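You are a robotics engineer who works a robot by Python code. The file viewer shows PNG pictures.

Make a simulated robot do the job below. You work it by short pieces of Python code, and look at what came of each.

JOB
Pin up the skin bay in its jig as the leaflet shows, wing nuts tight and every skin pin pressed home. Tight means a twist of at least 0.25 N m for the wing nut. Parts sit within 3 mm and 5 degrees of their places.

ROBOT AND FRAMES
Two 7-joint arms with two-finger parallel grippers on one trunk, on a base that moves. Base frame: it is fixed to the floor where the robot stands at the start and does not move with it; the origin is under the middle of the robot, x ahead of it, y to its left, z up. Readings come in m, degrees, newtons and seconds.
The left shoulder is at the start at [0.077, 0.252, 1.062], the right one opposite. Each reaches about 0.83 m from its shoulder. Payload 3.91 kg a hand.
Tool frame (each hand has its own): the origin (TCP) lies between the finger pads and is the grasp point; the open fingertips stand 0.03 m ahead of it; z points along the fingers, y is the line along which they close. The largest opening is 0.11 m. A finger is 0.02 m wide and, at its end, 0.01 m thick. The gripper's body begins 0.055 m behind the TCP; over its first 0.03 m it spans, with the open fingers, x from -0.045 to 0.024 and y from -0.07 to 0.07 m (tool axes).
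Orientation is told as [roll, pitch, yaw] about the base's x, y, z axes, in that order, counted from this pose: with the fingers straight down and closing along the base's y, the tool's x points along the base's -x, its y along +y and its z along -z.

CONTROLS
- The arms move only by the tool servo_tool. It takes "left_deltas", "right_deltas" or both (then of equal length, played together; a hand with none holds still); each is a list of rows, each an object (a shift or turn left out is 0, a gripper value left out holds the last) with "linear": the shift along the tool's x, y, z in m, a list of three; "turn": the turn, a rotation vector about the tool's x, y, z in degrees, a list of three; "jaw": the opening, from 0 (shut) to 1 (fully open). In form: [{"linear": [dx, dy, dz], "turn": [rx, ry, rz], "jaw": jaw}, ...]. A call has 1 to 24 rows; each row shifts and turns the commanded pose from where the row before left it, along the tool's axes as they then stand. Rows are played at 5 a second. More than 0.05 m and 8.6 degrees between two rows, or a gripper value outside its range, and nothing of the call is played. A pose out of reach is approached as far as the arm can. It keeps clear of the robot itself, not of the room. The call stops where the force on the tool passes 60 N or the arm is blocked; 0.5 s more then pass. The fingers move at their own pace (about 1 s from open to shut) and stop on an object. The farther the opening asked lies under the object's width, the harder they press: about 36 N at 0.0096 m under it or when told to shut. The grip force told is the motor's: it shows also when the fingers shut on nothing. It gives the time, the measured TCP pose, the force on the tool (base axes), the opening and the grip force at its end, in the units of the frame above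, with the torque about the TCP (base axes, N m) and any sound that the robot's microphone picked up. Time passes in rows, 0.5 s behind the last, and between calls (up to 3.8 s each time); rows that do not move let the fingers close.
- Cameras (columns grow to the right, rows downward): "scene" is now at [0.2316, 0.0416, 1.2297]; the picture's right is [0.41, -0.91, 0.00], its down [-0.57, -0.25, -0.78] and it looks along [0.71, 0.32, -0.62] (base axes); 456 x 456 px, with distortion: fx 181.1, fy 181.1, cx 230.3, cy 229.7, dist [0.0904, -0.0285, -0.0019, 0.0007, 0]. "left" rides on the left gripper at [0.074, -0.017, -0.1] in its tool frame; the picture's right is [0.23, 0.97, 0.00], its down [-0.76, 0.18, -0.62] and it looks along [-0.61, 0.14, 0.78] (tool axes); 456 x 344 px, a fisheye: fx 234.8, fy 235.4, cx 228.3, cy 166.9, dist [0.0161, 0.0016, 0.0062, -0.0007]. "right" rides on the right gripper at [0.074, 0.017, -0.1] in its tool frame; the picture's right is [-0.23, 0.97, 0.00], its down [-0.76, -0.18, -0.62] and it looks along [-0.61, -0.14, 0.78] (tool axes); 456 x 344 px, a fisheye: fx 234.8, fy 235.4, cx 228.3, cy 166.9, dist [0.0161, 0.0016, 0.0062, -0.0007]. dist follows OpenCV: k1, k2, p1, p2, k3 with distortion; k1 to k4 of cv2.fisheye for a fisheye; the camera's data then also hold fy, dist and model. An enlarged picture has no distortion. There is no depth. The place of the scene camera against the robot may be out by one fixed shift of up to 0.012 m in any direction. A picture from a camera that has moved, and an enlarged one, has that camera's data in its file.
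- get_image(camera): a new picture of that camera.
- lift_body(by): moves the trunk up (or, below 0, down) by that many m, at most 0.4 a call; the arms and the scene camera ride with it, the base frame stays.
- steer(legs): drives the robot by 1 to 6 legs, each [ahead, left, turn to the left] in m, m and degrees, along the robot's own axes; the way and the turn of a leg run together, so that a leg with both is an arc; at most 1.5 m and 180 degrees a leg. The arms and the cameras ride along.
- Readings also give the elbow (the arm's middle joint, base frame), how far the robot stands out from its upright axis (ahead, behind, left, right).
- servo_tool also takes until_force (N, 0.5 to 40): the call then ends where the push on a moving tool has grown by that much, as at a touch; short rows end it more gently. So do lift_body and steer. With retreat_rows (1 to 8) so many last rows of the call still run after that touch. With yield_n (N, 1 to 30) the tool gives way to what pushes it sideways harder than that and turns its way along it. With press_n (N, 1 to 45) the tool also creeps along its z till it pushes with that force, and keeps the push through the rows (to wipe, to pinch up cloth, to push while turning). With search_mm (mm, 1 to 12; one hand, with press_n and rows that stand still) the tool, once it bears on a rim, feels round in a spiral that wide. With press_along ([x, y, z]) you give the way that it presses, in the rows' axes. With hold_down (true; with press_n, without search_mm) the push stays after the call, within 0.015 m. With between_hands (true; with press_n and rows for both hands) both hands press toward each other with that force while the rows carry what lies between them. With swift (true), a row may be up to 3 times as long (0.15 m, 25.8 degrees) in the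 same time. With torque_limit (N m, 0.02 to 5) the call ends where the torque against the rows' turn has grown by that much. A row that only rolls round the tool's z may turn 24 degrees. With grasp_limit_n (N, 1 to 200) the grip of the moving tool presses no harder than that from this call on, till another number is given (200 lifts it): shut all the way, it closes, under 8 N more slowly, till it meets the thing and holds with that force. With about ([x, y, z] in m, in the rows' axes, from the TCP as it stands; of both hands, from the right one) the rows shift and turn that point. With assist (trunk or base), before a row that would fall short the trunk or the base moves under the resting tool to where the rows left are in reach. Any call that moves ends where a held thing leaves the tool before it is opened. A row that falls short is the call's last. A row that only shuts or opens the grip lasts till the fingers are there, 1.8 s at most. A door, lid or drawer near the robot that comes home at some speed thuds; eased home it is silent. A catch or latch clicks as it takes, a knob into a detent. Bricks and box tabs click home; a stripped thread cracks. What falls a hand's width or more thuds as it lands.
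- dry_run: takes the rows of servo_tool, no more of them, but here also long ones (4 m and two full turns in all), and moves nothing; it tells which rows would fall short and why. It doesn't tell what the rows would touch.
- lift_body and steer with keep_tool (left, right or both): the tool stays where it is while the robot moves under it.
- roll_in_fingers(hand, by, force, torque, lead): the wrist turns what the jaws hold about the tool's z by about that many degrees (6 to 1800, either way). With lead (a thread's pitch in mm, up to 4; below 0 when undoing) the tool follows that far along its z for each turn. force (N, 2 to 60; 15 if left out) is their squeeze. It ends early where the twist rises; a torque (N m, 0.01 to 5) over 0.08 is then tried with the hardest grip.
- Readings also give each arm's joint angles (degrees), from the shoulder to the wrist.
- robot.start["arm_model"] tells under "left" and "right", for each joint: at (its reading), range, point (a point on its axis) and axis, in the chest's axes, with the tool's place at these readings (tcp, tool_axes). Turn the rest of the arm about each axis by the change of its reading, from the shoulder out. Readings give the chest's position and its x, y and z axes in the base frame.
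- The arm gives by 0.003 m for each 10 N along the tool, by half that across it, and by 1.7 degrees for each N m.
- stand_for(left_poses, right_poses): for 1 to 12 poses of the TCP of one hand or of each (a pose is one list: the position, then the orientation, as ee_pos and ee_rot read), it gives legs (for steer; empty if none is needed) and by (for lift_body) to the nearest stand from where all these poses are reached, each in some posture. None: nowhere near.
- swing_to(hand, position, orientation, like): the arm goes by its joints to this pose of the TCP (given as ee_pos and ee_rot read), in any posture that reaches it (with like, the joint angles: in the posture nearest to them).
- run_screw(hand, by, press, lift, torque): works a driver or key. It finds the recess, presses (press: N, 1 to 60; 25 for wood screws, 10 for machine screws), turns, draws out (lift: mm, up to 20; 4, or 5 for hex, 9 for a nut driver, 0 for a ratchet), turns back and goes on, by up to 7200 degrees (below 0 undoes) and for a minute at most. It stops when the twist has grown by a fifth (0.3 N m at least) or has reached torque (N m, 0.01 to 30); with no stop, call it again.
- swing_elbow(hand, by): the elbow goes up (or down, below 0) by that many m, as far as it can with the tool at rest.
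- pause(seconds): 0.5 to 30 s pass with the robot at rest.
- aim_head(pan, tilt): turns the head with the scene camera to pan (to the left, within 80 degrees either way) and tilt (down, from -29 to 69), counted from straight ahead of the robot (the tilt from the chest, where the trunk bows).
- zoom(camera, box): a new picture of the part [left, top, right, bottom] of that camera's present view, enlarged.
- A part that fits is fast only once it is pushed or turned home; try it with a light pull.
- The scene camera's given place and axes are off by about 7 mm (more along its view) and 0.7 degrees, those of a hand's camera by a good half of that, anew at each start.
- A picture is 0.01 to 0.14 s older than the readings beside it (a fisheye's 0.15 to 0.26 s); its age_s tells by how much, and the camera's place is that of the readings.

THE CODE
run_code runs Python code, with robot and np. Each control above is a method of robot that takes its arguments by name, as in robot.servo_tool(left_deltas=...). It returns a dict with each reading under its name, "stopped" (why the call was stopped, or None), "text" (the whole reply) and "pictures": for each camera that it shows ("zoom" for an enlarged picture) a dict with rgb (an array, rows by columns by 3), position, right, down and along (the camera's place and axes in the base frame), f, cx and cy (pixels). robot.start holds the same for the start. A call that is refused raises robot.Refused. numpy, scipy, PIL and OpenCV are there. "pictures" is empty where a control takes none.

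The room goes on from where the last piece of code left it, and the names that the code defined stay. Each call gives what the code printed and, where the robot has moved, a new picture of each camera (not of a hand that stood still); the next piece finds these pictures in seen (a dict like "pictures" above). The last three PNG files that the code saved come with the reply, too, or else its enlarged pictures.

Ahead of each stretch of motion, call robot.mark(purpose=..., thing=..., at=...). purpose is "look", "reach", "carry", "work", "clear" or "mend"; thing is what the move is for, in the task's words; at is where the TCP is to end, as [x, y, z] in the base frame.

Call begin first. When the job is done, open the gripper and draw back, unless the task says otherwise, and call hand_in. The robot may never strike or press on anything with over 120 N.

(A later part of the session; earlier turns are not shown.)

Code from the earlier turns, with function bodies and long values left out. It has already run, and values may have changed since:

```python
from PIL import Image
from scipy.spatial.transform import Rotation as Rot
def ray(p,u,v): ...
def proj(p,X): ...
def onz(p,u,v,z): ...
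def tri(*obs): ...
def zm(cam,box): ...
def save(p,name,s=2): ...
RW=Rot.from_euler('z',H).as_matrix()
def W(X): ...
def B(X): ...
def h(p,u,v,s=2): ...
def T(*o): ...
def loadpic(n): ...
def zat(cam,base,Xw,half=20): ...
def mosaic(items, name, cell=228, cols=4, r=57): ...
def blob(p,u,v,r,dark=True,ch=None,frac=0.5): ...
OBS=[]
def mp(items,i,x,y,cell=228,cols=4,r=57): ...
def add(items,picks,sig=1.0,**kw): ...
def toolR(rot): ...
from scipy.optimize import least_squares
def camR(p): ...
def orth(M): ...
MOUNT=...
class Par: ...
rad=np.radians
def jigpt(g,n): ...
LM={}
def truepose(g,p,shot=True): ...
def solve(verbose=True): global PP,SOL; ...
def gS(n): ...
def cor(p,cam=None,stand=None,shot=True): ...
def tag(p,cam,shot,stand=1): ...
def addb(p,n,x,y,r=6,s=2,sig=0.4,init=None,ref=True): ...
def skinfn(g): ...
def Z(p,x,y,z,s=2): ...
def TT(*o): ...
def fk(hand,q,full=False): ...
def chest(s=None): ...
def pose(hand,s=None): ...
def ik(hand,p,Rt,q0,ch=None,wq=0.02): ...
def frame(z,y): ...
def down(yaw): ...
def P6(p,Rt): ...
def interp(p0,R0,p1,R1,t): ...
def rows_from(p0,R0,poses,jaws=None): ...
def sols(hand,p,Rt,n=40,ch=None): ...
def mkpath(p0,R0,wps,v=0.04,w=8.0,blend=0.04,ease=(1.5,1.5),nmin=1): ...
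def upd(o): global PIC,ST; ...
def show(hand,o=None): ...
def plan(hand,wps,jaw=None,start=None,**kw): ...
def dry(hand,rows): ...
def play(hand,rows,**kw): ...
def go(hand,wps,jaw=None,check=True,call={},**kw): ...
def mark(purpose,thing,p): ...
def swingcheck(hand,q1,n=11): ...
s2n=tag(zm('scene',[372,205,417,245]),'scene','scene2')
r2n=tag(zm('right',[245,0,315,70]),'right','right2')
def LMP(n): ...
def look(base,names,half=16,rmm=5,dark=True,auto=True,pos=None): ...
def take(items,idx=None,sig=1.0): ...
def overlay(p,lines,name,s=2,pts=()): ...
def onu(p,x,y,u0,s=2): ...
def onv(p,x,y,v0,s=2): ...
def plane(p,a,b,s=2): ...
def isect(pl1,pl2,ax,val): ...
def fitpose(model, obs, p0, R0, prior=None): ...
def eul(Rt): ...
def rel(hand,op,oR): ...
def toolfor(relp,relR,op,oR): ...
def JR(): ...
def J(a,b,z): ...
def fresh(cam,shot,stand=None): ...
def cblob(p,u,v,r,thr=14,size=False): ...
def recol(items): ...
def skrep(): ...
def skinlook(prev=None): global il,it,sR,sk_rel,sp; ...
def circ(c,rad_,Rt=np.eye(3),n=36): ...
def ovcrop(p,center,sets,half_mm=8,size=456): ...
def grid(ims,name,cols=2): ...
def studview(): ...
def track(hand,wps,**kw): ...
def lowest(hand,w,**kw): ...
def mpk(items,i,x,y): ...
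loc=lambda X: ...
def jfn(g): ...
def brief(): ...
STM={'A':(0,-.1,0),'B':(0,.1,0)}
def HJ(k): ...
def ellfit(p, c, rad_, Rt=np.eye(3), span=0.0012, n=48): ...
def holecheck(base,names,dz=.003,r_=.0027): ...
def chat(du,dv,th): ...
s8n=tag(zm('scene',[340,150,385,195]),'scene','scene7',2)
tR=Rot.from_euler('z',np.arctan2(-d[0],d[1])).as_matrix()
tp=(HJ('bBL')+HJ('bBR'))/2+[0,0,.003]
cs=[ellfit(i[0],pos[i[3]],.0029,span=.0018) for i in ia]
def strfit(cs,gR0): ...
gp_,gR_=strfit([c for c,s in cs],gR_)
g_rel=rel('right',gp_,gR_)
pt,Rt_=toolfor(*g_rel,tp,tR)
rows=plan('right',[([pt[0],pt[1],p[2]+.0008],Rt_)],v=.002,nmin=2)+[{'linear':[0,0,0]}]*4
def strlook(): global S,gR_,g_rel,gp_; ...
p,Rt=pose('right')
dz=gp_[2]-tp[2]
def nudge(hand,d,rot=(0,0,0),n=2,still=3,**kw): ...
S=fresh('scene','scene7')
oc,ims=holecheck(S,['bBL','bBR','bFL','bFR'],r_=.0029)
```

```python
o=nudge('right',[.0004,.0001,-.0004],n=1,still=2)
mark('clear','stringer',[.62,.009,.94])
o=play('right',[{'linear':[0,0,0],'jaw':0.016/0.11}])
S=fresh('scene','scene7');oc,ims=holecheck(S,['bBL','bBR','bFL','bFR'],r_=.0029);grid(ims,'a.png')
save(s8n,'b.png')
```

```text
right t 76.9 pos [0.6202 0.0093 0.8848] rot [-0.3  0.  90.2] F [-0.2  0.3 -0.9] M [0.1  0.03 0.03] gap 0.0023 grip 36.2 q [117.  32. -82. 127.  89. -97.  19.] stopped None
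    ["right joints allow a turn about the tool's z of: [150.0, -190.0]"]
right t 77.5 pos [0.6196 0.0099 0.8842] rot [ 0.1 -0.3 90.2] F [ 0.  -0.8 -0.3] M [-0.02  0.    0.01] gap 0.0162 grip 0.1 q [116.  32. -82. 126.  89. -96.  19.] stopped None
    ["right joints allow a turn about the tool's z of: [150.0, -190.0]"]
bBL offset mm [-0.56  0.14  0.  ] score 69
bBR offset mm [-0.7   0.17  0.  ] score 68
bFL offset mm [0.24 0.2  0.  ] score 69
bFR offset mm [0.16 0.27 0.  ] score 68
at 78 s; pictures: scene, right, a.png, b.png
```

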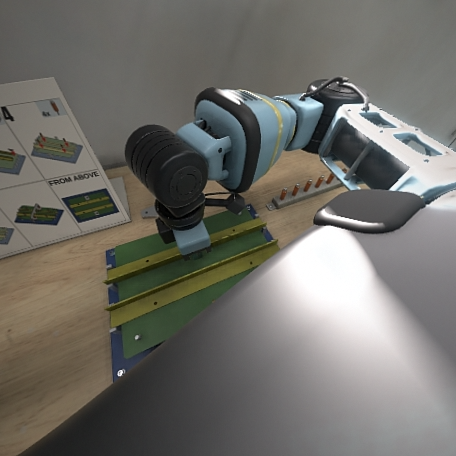

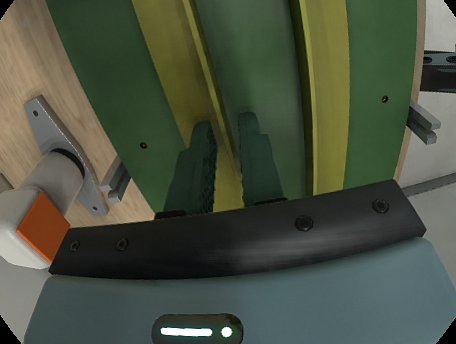

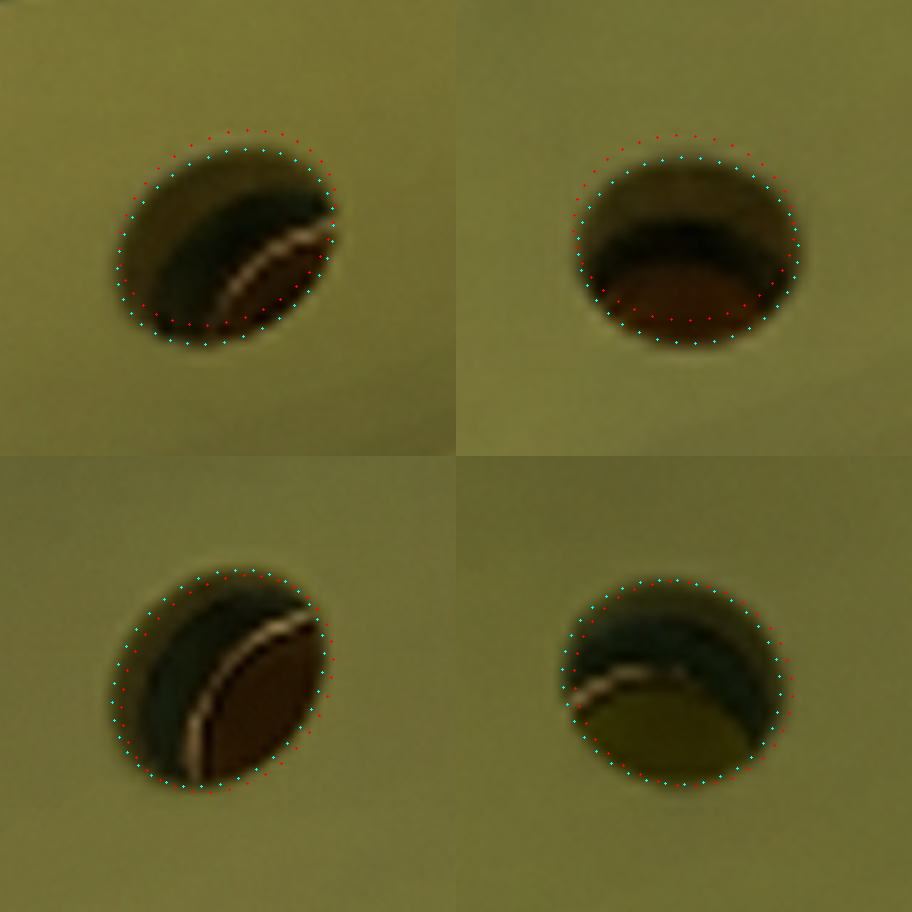

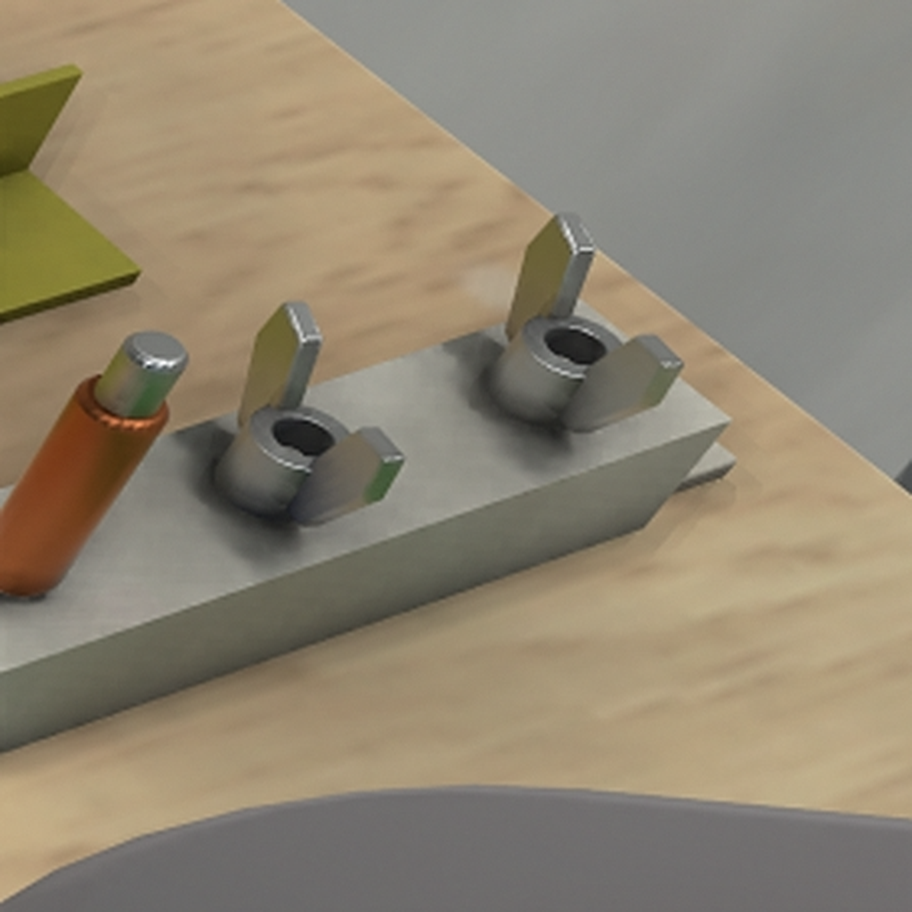

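```python
p,Rt=pose('right')
n1=np.array([.7045,-.5215,.8325]);Rn=down(161)
w=[(p+[0,0,.05],Rt,0.025,0.015),([.675,-.27,.94],down(125)),([.70,-.50,.935],Rn,None,0.02),([n1[0],n1[1],.892],Rn,0.02)]
q=track('right',w)
rows=plan('right',w,v=0.04,ease=(2,2),jaw=[(1,0.020)])+[{'linear':[0,0,0]}]*3
t=dry('right',rows);print(len(rows),t)
if t.startswith('every'):
    mark('reach','wing nut',[n1[0],n1[1],.864]);o=play('right',rows)
    R9=fresh('right','right9');S=fresh('scene','scene7')
    r9n=tag(zat('right',cor(R9),n1+[0,0,.004],28),'right','right9',2);save(r9n,'a.png')
```

```text
[0.62  0.01  0.934] [ 121.   31.  -78.  126.   97. -100.   20.] err 0.0 worst 0.0 elbow [ 0.69 -0.29  1.07]
[ 0.675 -0.27   0.94 ] [ 117.   85.  -71.  131.   99. -101.  -63.] err 0.0 worst 0.0 elbow [ 0.51 -0.52  1.07]
[ 0.7   -0.5    0.935] [ 115.  104.  -74.  104.   94.  -98. -146.] err 0.0 worst 0.0 elbow [ 0.4  -0.55  1.08]
[ 0.704 -0.522  0.892] [ 113.  105.  -80.  101.   93.  -90. -150.] err 0.0 worst 0.0 elbow [ 0.4  -0.55  1.08]
23 every row is in reach
right t 82.2 pos [ 0.7051 -0.5236  0.8935] rot [  0.5   0.  160.8] F [ 0.2  0.5 -0.2] M [0.02 0.02 0.02] gap 0.02 grip 0.0 q [ 113.  104.  -80.  101.   92.  -91. -150.] stopped None
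    ["right joints allow a turn about the tool's z of: [320.0, -20.0]"]
at 82 s; pictures: scene, right, a.png
```

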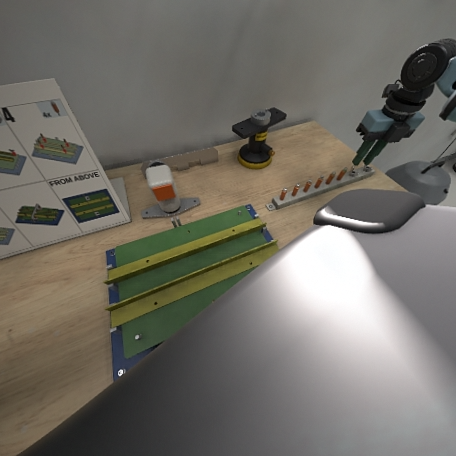

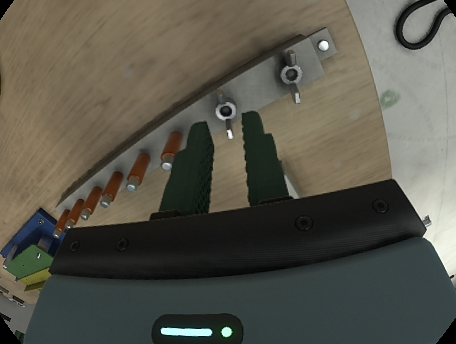

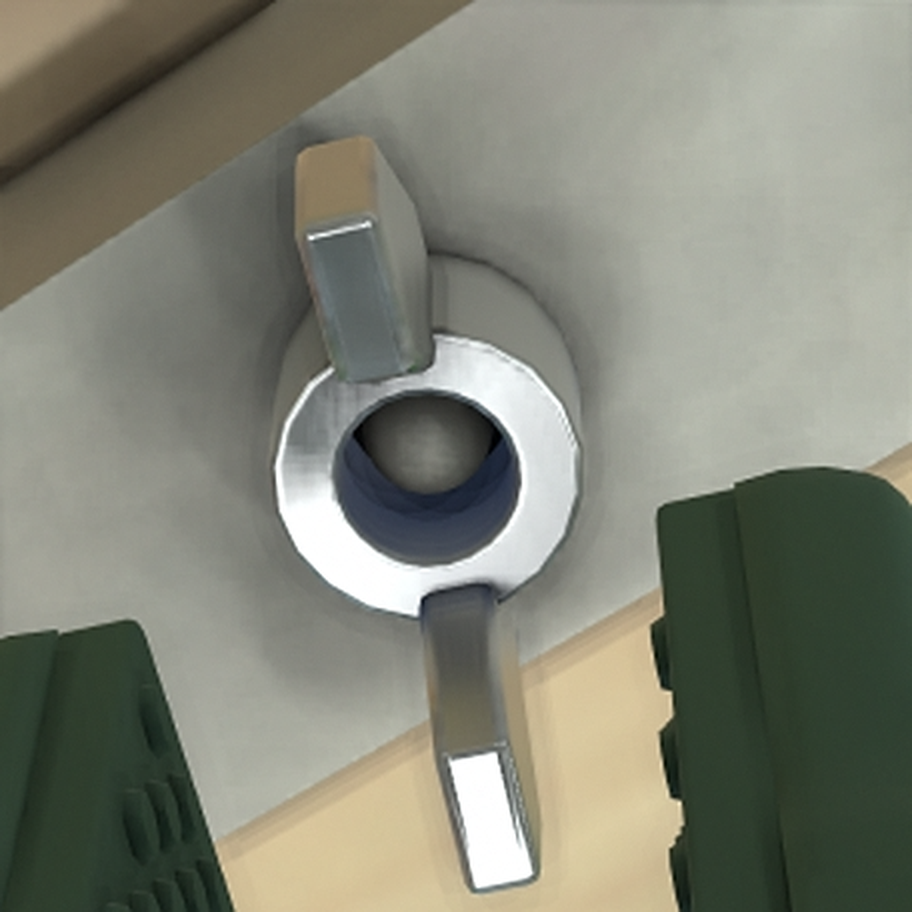

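```python
LM['n1']=n1.copy();LM['n2']=n1+[0,-.05,0]
i1=look(R9,['p3','p4','p5','n2'],pos={'n2':LM['n2']},auto=False,rmm=7); mosaic(i1,'a.png')
r9m=tag(zat('right',cor(R9),LM['n2']+[0,0,.004],28),'right','right9',2);save(r9m,'b.png')
```

```text
at 82 s; pictures: a.png, b.png
```

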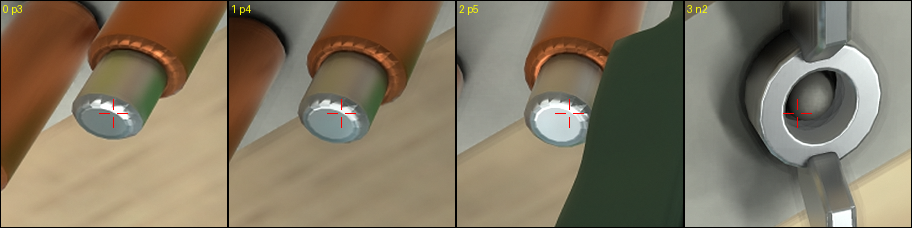

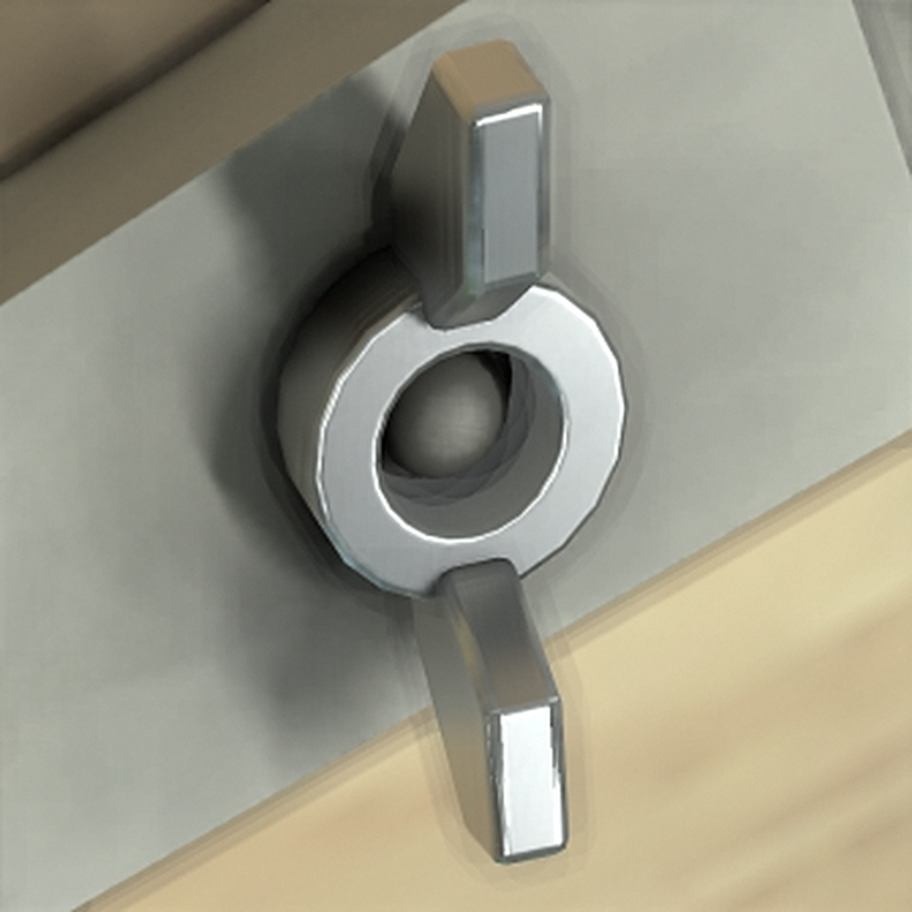

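```python
add(i1,{0:(108,122),1:(334,124),2:(558,125)},sig=1.2)
for p_,n,xy in [(r9n,'n1',(428,478)),(s2n,'n1',(308,470)),(s8n,'n1',(303,436)),(r2n,'n1',(404,243)),(r9m,'n2',(472,441)),(s2n,'n2',(662,472)),(s8n,'n2',(575,346))]:
    OBS.append((p_,n,*h(p_,*xy)[1:],1.2))
solve(False)
for n in ('cam_right','stand2','shot_right8','shot_right9','lm_n1','lm_n2','lm_p5','jig','z'): print(n,SOL[n],PP[n][:3])
print('tips n1',TT((r9n,340,226),(s8n,312,338),(s2n,331,381)),TT((r9n,503,887),(s8n,393,458),(s2n,378,488)))
print('tips n2',TT((r9m,508,108),(s8n,585,250),(s2n,686,383)),TT((r9m,531,858),(s8n,671,365),(s2n,747,490)))
print('inner top',TT((r9n,476,752),(s8n,372,428)),TT((r9m,525,706),(s8n,650,337)),TT((r9m,512,283),(s8n,566,213)))
for p_,c in ((r9n,'n1'),(r9m,'n2')):
    z=SOL['lm_'+c][2]
    print([np.round((Z(p_,*xy,z)-SOL['lm_'+c])*1000,1) for xy in ([(274,470),(582,470),(333,470),(522,478)] if c=='n1' else [(316,465),(628,410)])])
```

```text
cam_right [ 0.0014  0.0005  0.0034  0.0006 -0.0041 -0.0015] [0.0003 0.0005 0.0005]
stand2 [ 0.0004  0.0002 -0.0004] [0.0007 0.0008 0.0011]
shot_right8 [ 0.0003  0.0001 -0.0001 -0.0001 -0.0002 -0.0005] [0.0005 0.0005 0.0004]
shot_right9 [ 0.0006 -0.0005 -0.     -0.0002 -0.0003  0.0002] [0.0005 0.0005 0.0005]
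lm_n1 [ 0.7039 -0.5215  0.832 ] [0.0007 0.0006 0.0006]
lm_n2 [ 0.7042 -0.5766  0.8319] [0.0007 0.0007 0.0007]
lm_p5 [ 0.7034 -0.471   0.8641] [0.0006 0.0005 0.0006]
jig [0.594  0.008  0.0052] [0.0004 0.0004 0.0011]
z [0.8445 0.8178 0.8574] [0.0006 0.0006 0.0006]
tips n1 (array([ 0.717 , -0.5279,  0.8393]), [0.0026, 0.0021, 0.0007]) (array([ 0.6871, -0.5153,  0.8429]), [0.0001, 0.0003, 0.0003])
tips n2 (array([ 0.7176, -0.5843,  0.8385]), [0.0023, 0.0021, 0.0007]) (array([ 0.6874, -0.5704,  0.8429]), [0.0001, 0.0004, 0.0003])
inner top (array([ 0.6939, -0.5182,  0.8421]), [0.0003, 0.0003]) (array([ 0.6942, -0.5734,  0.8416]), [0.0005, 0.0005]) (array([ 0.7168, -0.5783,  0.8466]), [0.0017, 0.0017])
[array([4.5, 6.4, 0. ]), array([-3.8, -6.7,  0. ]), array([2.9, 3.9, 0. ]), array([-2.6, -3.9,  0. ])]
[array([3.1, 7.1, 0. ]), array([-2.8, -7.2,  0. ])]
at 82 s; pictures: none, as the robot has not moved
```

```python
def truetool(p):
    c=cor(p); t,Rm=MOUNT[p['cam']]; cc=SOL['cam_'+p['cam']]; t2=t+Rm@cc[:3]; R2=Rm@Rot.from_rotvec(cc[3:]).as_matrix()
    Rt=camR(c)@R2.T; return W(c['position']-Rt@t2),RW.T@Rt
def intool(p,X):
    a,b=truetool(p); return (np.array(X)-a)@b
def tooleul(Rt): return eul(Rt@np.diag([-1,1,-1.]))
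a,b=truetool(R9);print(a,tooleul(b),pose('right')[0])
tg=SOL['lm_n1']+[0,0,.0316];Rn=down(159.7)
def gorel(hand,ref,wps,still=2,call={},**kw):
    rows=plan(hand,wps,start=ref,**kw)+[{'linear':[0,0,0]}]*still
    return play(hand,rows,**call)
o=gorel('right',(a,b),[(tg+[0,0,.018],Rn,.008),(tg,Rn,.006)],blend=.003)
def nutlook(X,name='a.png'):
    Rr=fresh('right','none'); z=tag(zat('right',cor(Rr),X,24),'right','none',2)
    c,s=ellfit(z,X,.0048,span=.0018); a,b=truetool(Rr)
    ovcrop(z,c,[(circ(c,.0048),(255,0,0)),(circ(c,.00775),(255,0,0))],20,912).save(name)
    print('hub top in tool mm',np.round((c-a)@b*1000,2),'score',s,'world',c); return Rr,c
Rr,c=nutlook(SOL['lm_n1'])
```

```text
[ 0.7043 -0.5227  0.894 ] [  0.38  -0.06 161.02] [ 0.7051 -0.5236  0.8935]
right t 84.1 pos [ 0.7044 -0.5202  0.8623] rot [ -0.1   0.1 159.5] F [ 0.6 -0.4 -0.5] M [ 0.01 -0.03 -0.02] gap 0.02 grip 0.1 q [ 110.  104.  -84.  101.   92.  -85. -148.] stopped None
    ["right joints allow a turn about the tool's z of: [320.0, -20.0]"]
hub top in tool mm [ 0.96  0.09 30.35] score 59.063984 world [ 0.7042 -0.5214  0.832 ]
at 84 s; pictures: scene, right, a.png
```

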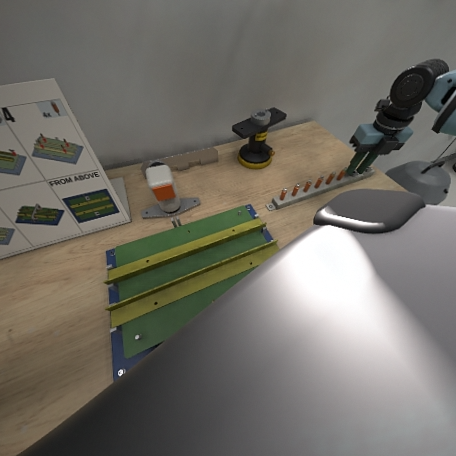

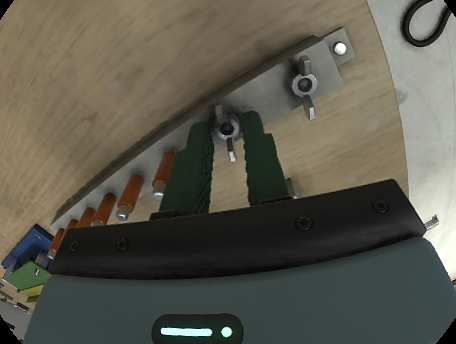

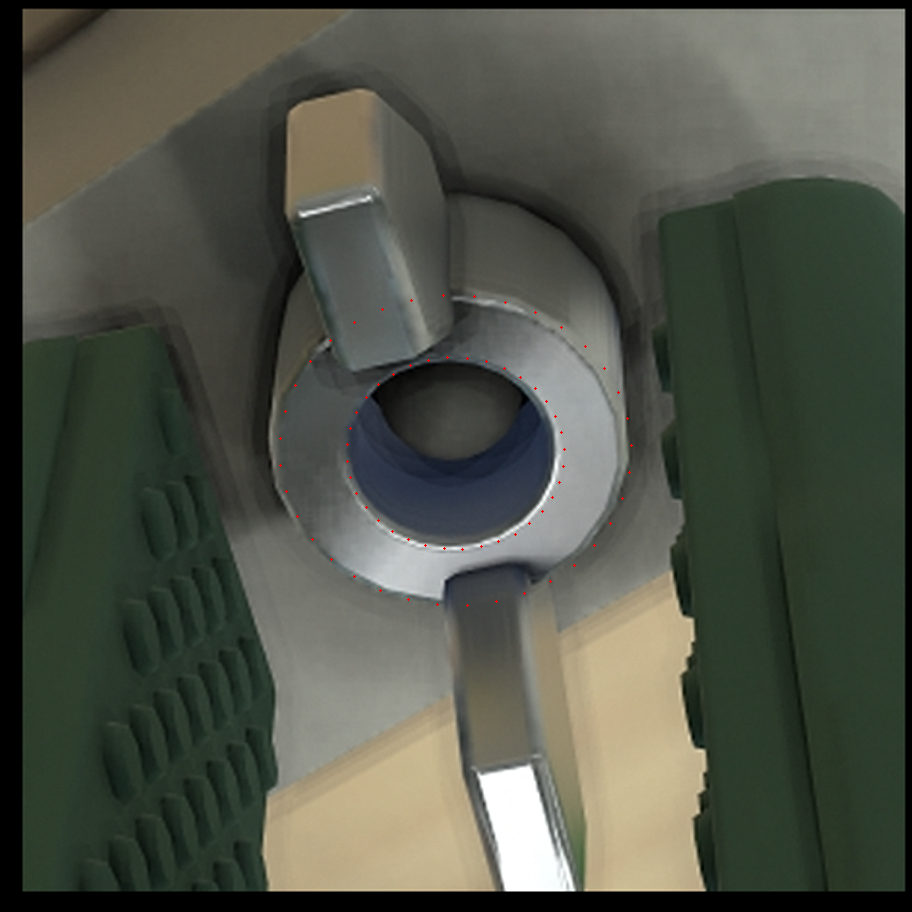

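```python
o=play('right',[{'linear':[.0008,0,-.0013]},{'linear':[0,0,0]},{'linear':[0,0,0],'jaw':0.0},{'linear':[0,0,0]}])
Rr,c=nutlook(SOL['lm_n1'])
```

```text
right t 85.4 pos [ 0.7044 -0.521   0.8635] rot [ -0.1   0.1 159.5] F [ 0.1 -0.3  0.7] M [-0.    0.03  0.01] gap 0.003 grip 36.1 q [ 110.  104.  -83.  101.   92.  -85. -148.] stopped None
    ["right joints allow a turn about the tool's z of: [320.0, -20.0]"]
hub top in tool mm [-0.47  0.39 32.88] score 17.399172 world [ 0.7035 -0.5229  0.832 ]
at 85 s; pictures: scene, right, a.png
```

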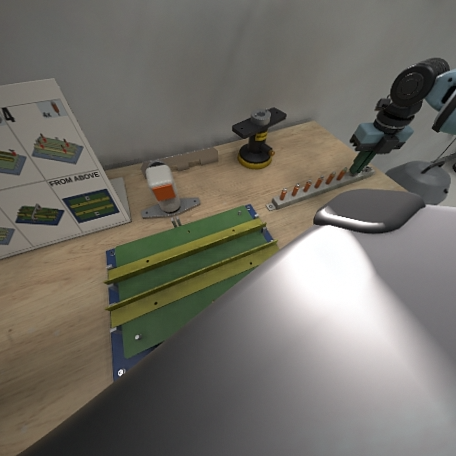

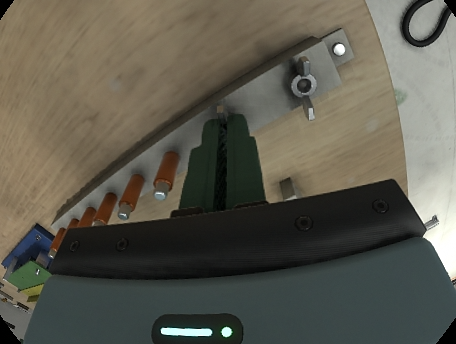

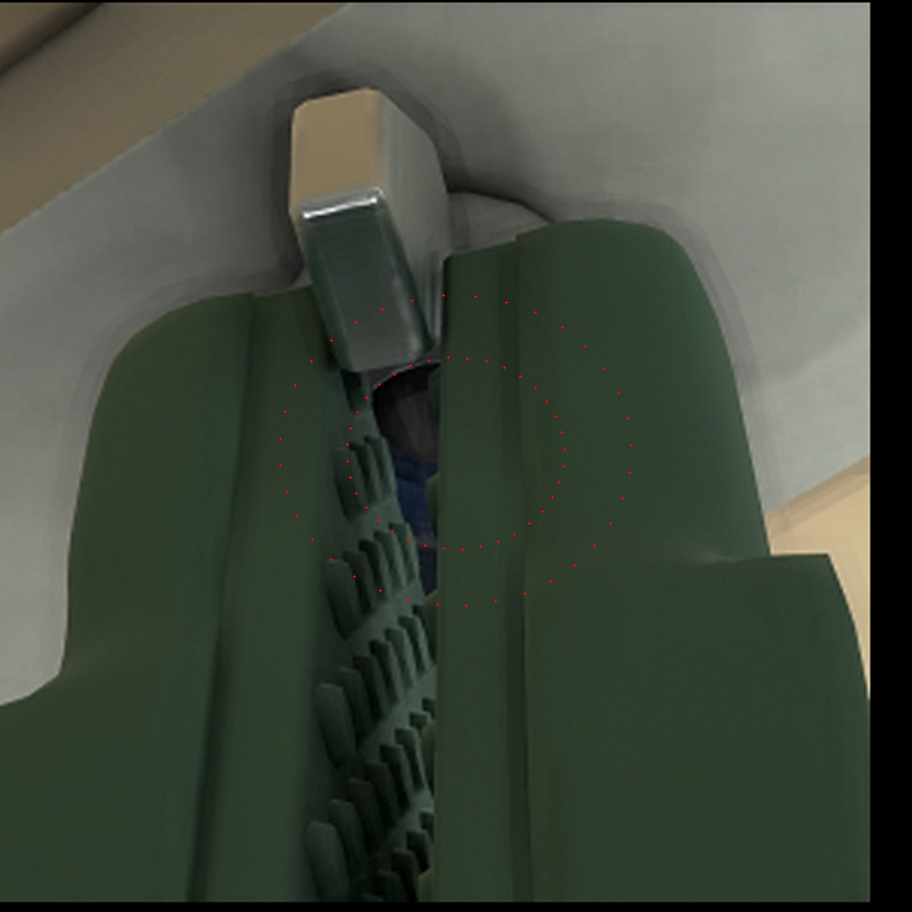

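```python
p,Rt=pose('right'); sB=LMP('tBR'); print(sB)
w=[(p+[0,0,.065],Rt,0.02,0.015),([.69,-.33,.935],down(200)),(sB+[0,0,.074],down(246),None,0.008),(sB+[0,0,.064],down(246),0.008)]
q=track('right',w)
rows=plan('right',w,v=0.04,ease=(2,2))+[{'linear':[0,0,0]}]*4
t=dry('right',rows);print(len(rows),t)
if t.startswith('every'):
    mark('carry','wing nut',sB+[0,0,.04]);o=play('right',rows)
    Rr=fresh('right','none');S=fresh('scene','scene7')
    i1=look(Rr,['tBR','sBR','jbBR','jbBM'],auto=False,rmm=7); mosaic(i1,'a.png')
    z=tag(zat('scene',cor(S),sB+[0,0,.015],14),'scene','scene7',2);save(z,'b.png')
```

```text
[ 0.6827 -0.1266  0.8574]
[ 0.704 -0.521  0.929] [ 114.  104.  -75.  100.   93.  -97. -148.] err 0.0 worst 0.0 elbow [ 0.4  -0.55  1.08]
[ 0.69  -0.33   0.935] [ 116.   92.  -72.  125.   97.  -99. -151.] err 0.0 worst 0.0 elbow [ 0.47 -0.54  1.07]
[ 0.683 -0.127  0.931] [ 118.   57.  -74.  128.   96. -101. -160.] err 0.0 worst 0.0 elbow [ 0.63 -0.42  1.06]
[ 0.683 -0.127  0.921] [ 116.   58.  -74.  128.   94. -100. -161.] err 0.0 worst 0.0 elbow [ 0.63 -0.43  1.05]
22 every row is in reach
right t 89.9 pos [ 0.6815 -0.1265  0.9242] rot [   0.3    0.  -114.2] F [-0.8  1.4  0.3] M [0.03 0.   0.03] gap 0.003 grip 35.7 q [ 118.   57.  -74.  129.   95. -101. -160.] stopped None
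    ["right joints allow a turn about the tool's z of: [330.0, -10.0]"]
out jbBM
at 90 s; pictures: scene, right, a.png, b.png
```

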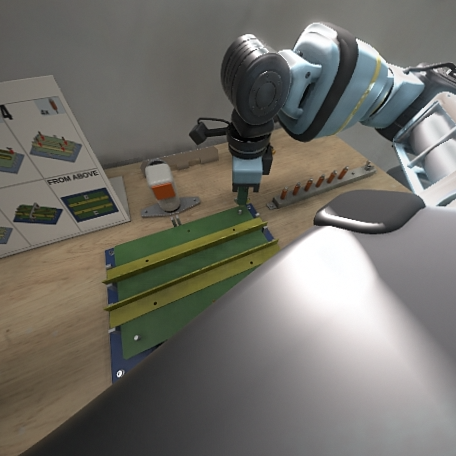

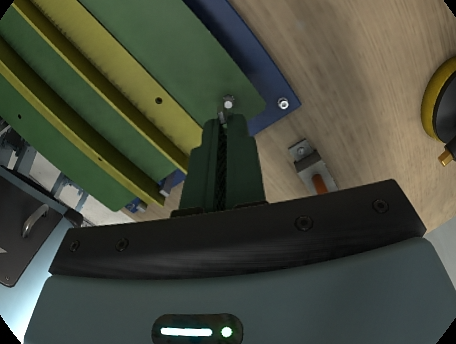

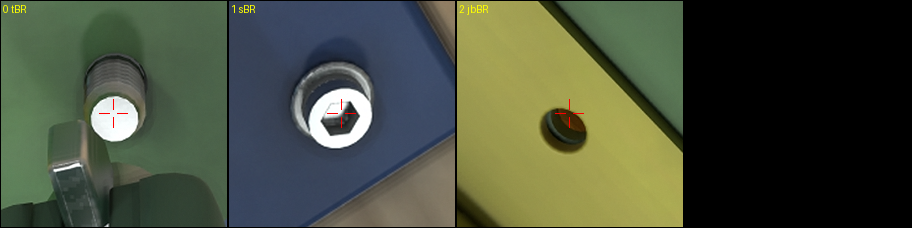

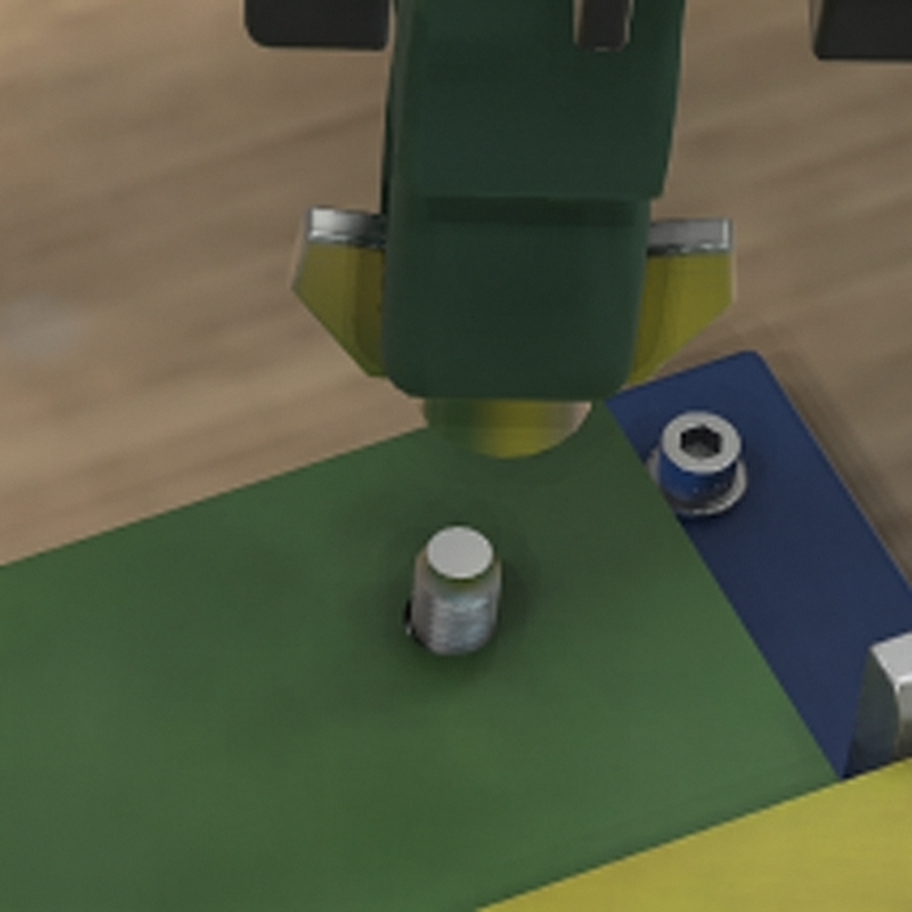

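```python
NSH=[100]
def register(base,picks):
    # picks: (pic,u,v,Xw); fits this shot's small pose error
    NSH[0]+=1; nm='r%d'%NSH[0]; base['shot']=nm
    for k in picks: k[0]['shot']=nm
    sg=np.array([.0007]*3+[rad(.1)]*3)
    def f(y):
        SOL['shot_'+nm]=y*sg; out=[]
        for p,u,v,X in picks:
            o,d=ray(cor(p),u,v); q=B(X)-o; out+=list((q-d*(q@d))/0.00015)
        return np.r_[out,y]
    s=least_squares(f,np.zeros(6)); r_=f(s.x)
    print('shot',np.round(W(SOL['shot_'+nm][:3])*1000,2),np.round(np.degrees(SOL['shot_'+nm][3:]),2),'res',np.round(np.linalg.norm(r_[:-6].reshape(-1,3),axis=1)*.15,2))
def pk(items,i,x,y):
    p,u,v=mp(items,i,x,y); return (p,u,v,LMP(items[i][3]))
register(Rr,[pk(i1,0,114.5,119),pk(i1,1,340,119)])
a,b=truetool(Rr);print(a,tooleul(b),'stud in tool',np.round(intool(Rr,sB)*1000,2))
NUT=np.array([-.0003,.0002,.042])
print('scene: stud',proj(cor(z),B(sB))*2+.5,'nut base',proj(cor(z),B(a+b@NUT))*2+.5)
overlay(z,[],'a.png',pts=list(circ(a+b@NUT,.00775,n=16))+[a+b@[x,y,.0304] for x in (-.0097,.0097) for y in (-.0115,.0115)]+[a+b@[x-.0003,0,.0213] for x in (-.018,.018)])
```

```text
shot [0.29 0.58 0.14] [ 0.04 -0.02  0.01] res [0.08 0.08]
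[ 0.6807 -0.1284  0.9228] [   0.24   -0.04 -114.09] stud in tool [ 2.48  0.86 65.43]
scene: stud [[458.9564 553.535 ]] nut base [[506.5719 391.3465]]
at 90 s; pictures: a.png
```

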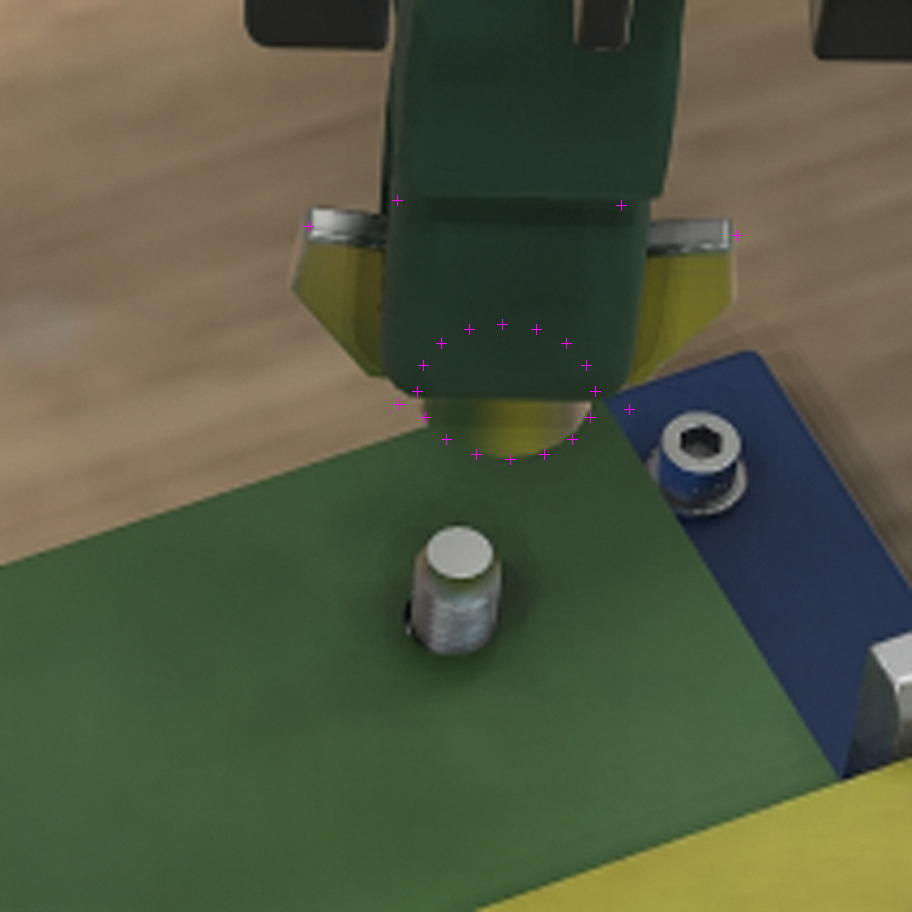

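```python
Rn=down(246)
tg=sB+[0,0,.002]-Rn@NUT
o=gorel('right',(a,b),[(tg+[0,0,.012],Rn,.006),(tg,Rn,.005)],blend=.003,still=3)
def nutcheck(s_,lms,name='a.png',r_=.0046):
    global Rr,a,b
    Rr=fresh('right','none');S=fresh('scene','scene7')
    ims=[];picks=[]
    for n,rad_ in lms:
        X=LMP(n) if isinstance(n,str) else n
        p_=tag(zat('right',cor(Rr),X,12),'right','none',2); c,sc=ellfit(p_,X,rad_,span=.0015); u,v=proj(cor(p_),B(c))[0]
        ims.append(ovcrop(p_,X,[(circ(c,rad_),(255,0,0))],9)); 
        if sc>35: picks.append((p_,u,v,X))
        else: print('weak',n,sc)
    register(Rr,picks); a,b=truetool(Rr); print(a,tooleul(b),'stud-nut in tool mm',np.round(((s_-a)@b-NUT)*1000,2))
    z=tag(zat('scene',cor(S),s_,12),'scene','scene7',2)
    ims.append(ovcrop(z,s_,[(circ(a+b@NUT,.00775),(255,0,255)),(circ(s_-[0,0,.01],.004),(0,255,255))],22)); grid(ims,name)
UBR=oc['bBR'].copy();UBL=oc['bBL'].copy();UFL=oc['bFL'].copy();UFR=oc['bFR'].copy()
nutcheck(sB,[('sBR',.00425),(UBR,.0029)])
```

```text
right t 91.8 pos [ 0.6844 -0.125   0.9009] rot [  -0.4    0.  -113.6] F [ 0.8 -0.3  0.8] M [0.02 0.04 0.02] gap 0.003 grip 35.7 q [ 115.   58.  -75.  128.   92.  -99. -161.] stopped None
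    ["right joints allow a turn about the tool's z of: [330.0, -10.0]"]
shot [-0.34  0.44 -0.34] [-0.02 -0.01 -0.11] res [0.12 0.13]
[ 0.6837 -0.1268  0.9004] [  -0.27   -0.09 -113.69] stud-nut in tool mm [ 0.14 -0.98  0.96]
at 92 s; pictures: scene, right, a.png
```

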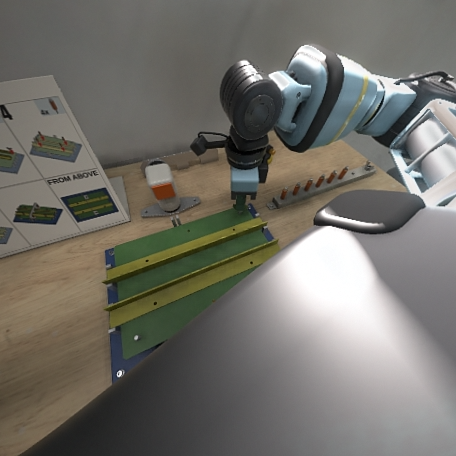

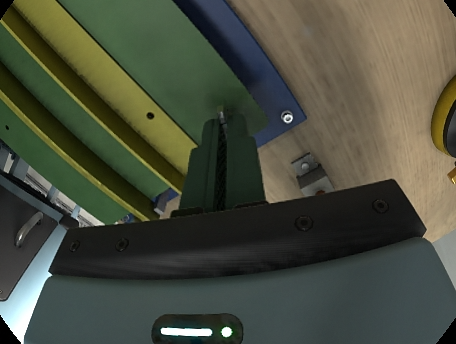

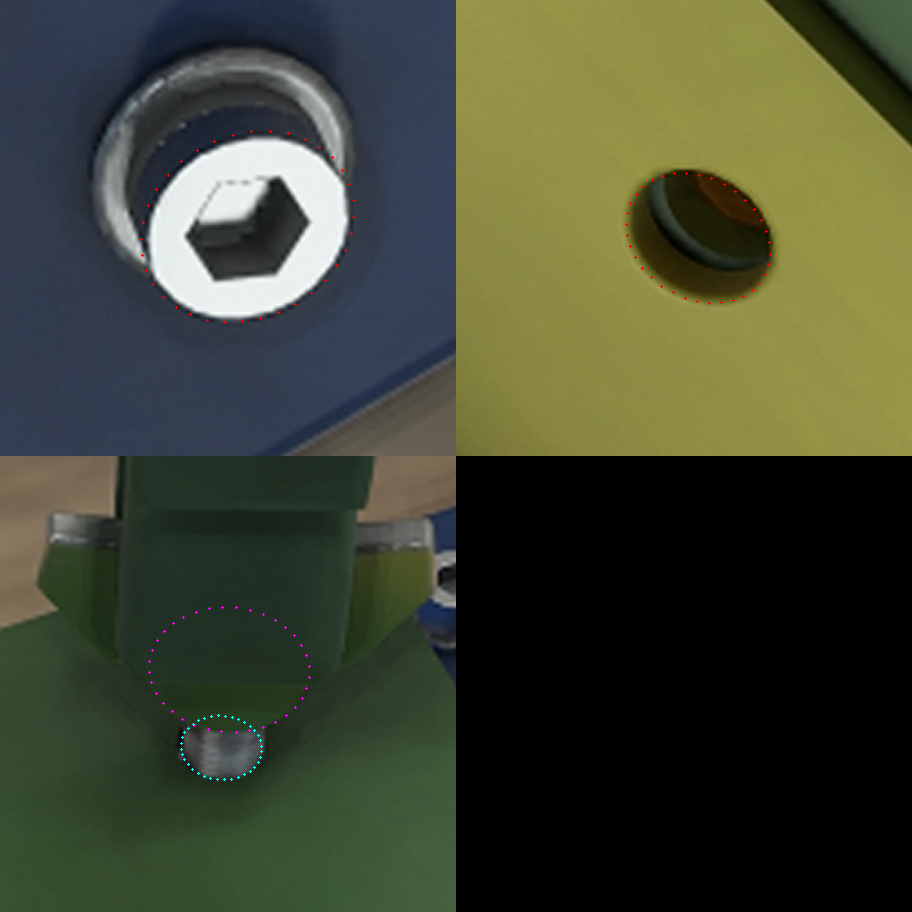

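```python
rows=[{'linear':[.0001,-.0007,.0003]}]+[{'linear':[0,0,.001]}]*7
o=play('right',rows,until_force=4)
nutcheck(sB,[('sBR',.004),(UBR,.0029)])
```

```text
right t 94.3 pos [ 0.6836 -0.1248  0.8948] rot [  -0.4    0.  -113.6] F [-0.4 -0.   0.3] M [-0.08 -0.    0.01] gap 0.003 grip 35.9 q [ 114.   58.  -75.  128.   91.  -99. -161.] stopped stopped in row 8 (right hand): the force on the tool changed by as much as was asked; the commanded pose now lies on the row's line, as far along as the tool got
    ["right joints allow a turn about the tool's z of: [330.0, -10.0]", "stopped in row 8 (right hand): the force on the tool changed by as much as was asked; the commanded pose now lies on the row's line, as far along as the tool got"]
shot [ 0.75  0.19 -0.26] [ 0.04 -0.03  0.02] res [0.03 0.01]
[ 0.683  -0.1265  0.8944] [  -0.23   -0.15 -113.66] stud-nut in tool mm [ 0.18 -0.24 -4.99]
at 94 s; pictures: scene, right, a.png
```

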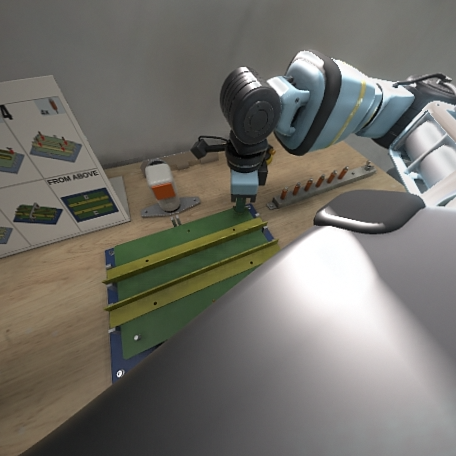

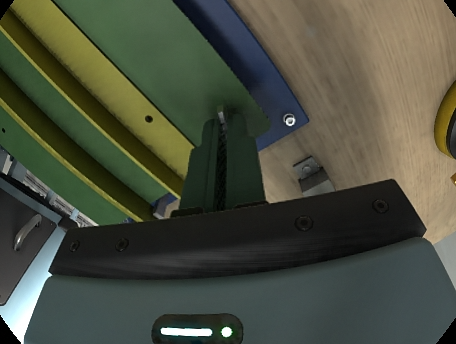

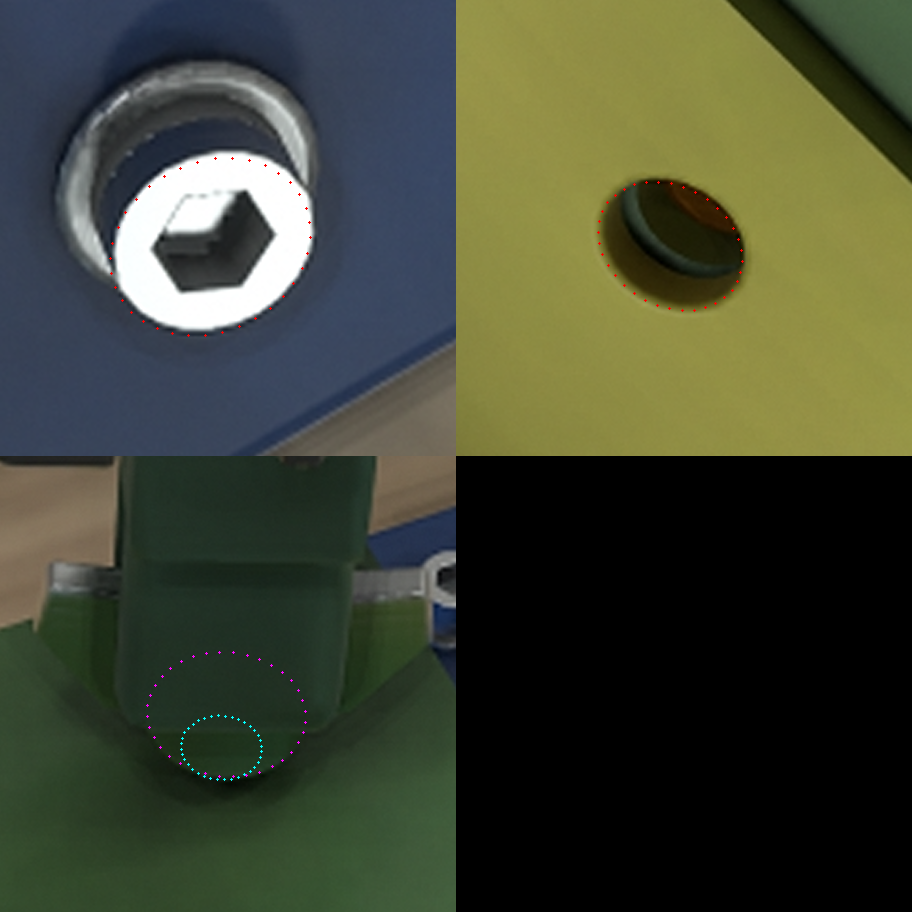

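```python
mark('work','wing nut',pose('right')[0]-[0,0,.005])
rows=[{'turn':[0,0,t]} for t in [12]+[24]*12+[18,8]]
o=play('right',rows,press_n=4,torque_limit=0.25)
print(o['text'])
```

```text
right t 98.7 pos [ 0.6835 -0.1261  0.8935] rot [ -0.1   0.1 -79.7] F [-2.3 -2.8  2.3] M [0.03 0.05 0.05] gap 0.003 grip 36.2 q [ 105.   56.  -65.  129.   89. -104.  165.] stopped None
    ["right joints allow a turn about the tool's z of: [0.0, -330.0]"]
time_s: 98.7
left_ee_pos: [0.1102, 0.6927, 1.0016]
left_ee_rot: [0.2, -0.1, 98.4]
left_ft_force: [-0.6, 1.0, 0.0]
left_moment: [0.03, 0.01, 0.02]
left_finger_gap: 0.0163
left_grasp_force: 0.0
left_joint angles: [128.8, 76.5, -72.4, 120.6, 104.0, -109.7, 91.9]
left_elbow: [-0.1719, 0.6303, 1.0804]
right_ee_pos: [0.6128, 0.3279, 0.8935]
right_ee_rot: [-0.1, 0.1, -41.1]
right_ft_force: [-0.1, -3.6, 2.3]
right_moment: [-0.01, 0.06, 0.05]
right_finger_gap: 0.003
right_grasp_force: 36.2
right_joint angles: [104.6, 55.7, -64.9, 128.7, 88.8, -104.2, 165.0]
right_elbow: [0.7546, 0.068, 1.011]
right joints allow a turn about the tool's z of: [0.0, -330.0]
trunk travel left (down, up): [-0.323, 0.191]
robot x, y, heading: [0.175, 0.1495, 53.5]
stands out: [0.466, 0.312, 0.64, 0.584]
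chest position: [0.2108, 0.1936, 1.0713]
chest axes: [[0.5051, 0.6772, -0.535], [-0.8015, 0.598, 0.0002], [0.3201, 0.4286, 0.8449]]
head pan, tilt: [-38.1, 57.0]
at 99 s; pictures: scene, right
```

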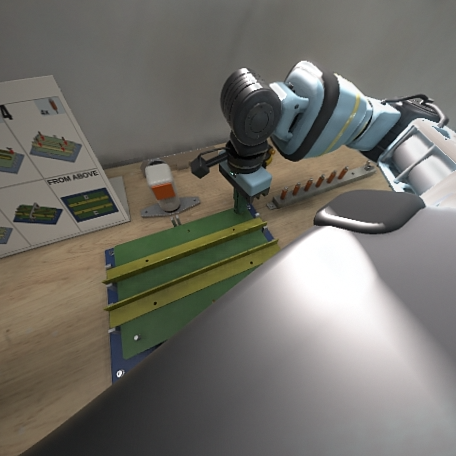

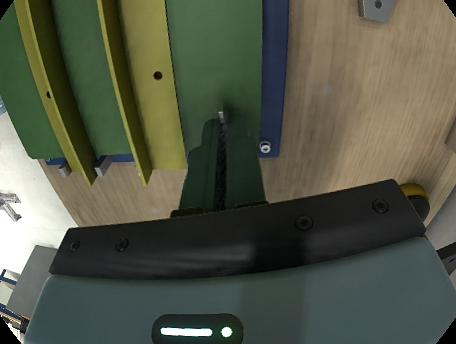

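```python
def windback(by):
    n=int(np.ceil(by/24)); rows=[{'linear':[0,0,0],'jaw':0.044/0.11}]+[{'turn':[0,0,-by/n]}]*n+[{'linear':[0,0,0]}]
    return play('right',rows)
o=windback(328)
def hublook(s_,lms,zguess):
    global Rr,a,b
    Rr=fresh('right','none');picks=[]
    for n,rad_ in lms:
        X=LMP(n) if isinstance(n,str) else n
        p_=tag(zat('right',cor(Rr),X,12),'right','none',2); c,sc=ellfit(p_,X,rad_,span=.0015); u,v=proj(cor(p_),B(c))[0]
        if sc>35: picks.append((p_,u,v,X))
        else: print('weak',n,sc)
    register(Rr,picks); a,b=truetool(Rr)
    z=tag(zat('right',cor(Rr),s_+[0,0,.004],30),'right',Rr['shot'],2)
    X=np.r_[s_[:2],zguess]; c,sc=ellfit(z,X,.0046,span=.0015)
    u,v=proj(cor(z),B(c))[0]; o_,d=ray(cor(z),u,v);o_=W(o_);d=W(d)
    t=((s_-o_)[:2]@d[:2])/(d[:2]@d[:2]); hub=o_+d*t
    print('tool',a,tooleul(b),'hub top',hub,'score %.0f'%sc,'hub in tool',np.round((hub-a)@b*1000,2),'stud in tool',np.round((s_-a)@b*1000,2))
    ovcrop(z,hub,[(circ(hub,.0046),(255,0,0)),(circ(hub,.00775),(255,0,0)),(circ(s_,.003),(0,255,255))],24,912).save('a.png')
    return hub
hub=hublook(sB,[('sBR',.0041),(UBR,.0029)],.861)
```

```text
right t 103.1 pos [ 0.682  -0.1255  0.8918] rot [   0.1    0.1 -111.6] F [-0.5  0.2  0.3] M [-0.02 -0.02  0.  ] gap 0.044 grip 0.1 q [ 106.   56.  -67.  129.   89. -103. -163.] stopped None
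    ["right joints allow a turn about the tool's z of: [330.0, -10.0]"]
shot [-0.05  0.16 -0.71] [-0.02 -0.05 -0.14] res [0.17 0.19]
tool [ 0.683  -0.1257  0.8918] [   0.08   -0.04 -111.8 ] hub top [ 0.6827 -0.1266  0.8613] score 70 hub in tool [-0.95  0.03 30.5 ] stud in tool [-0.95  0.   34.42]
at 103 s; pictures: scene, right, a.png
```

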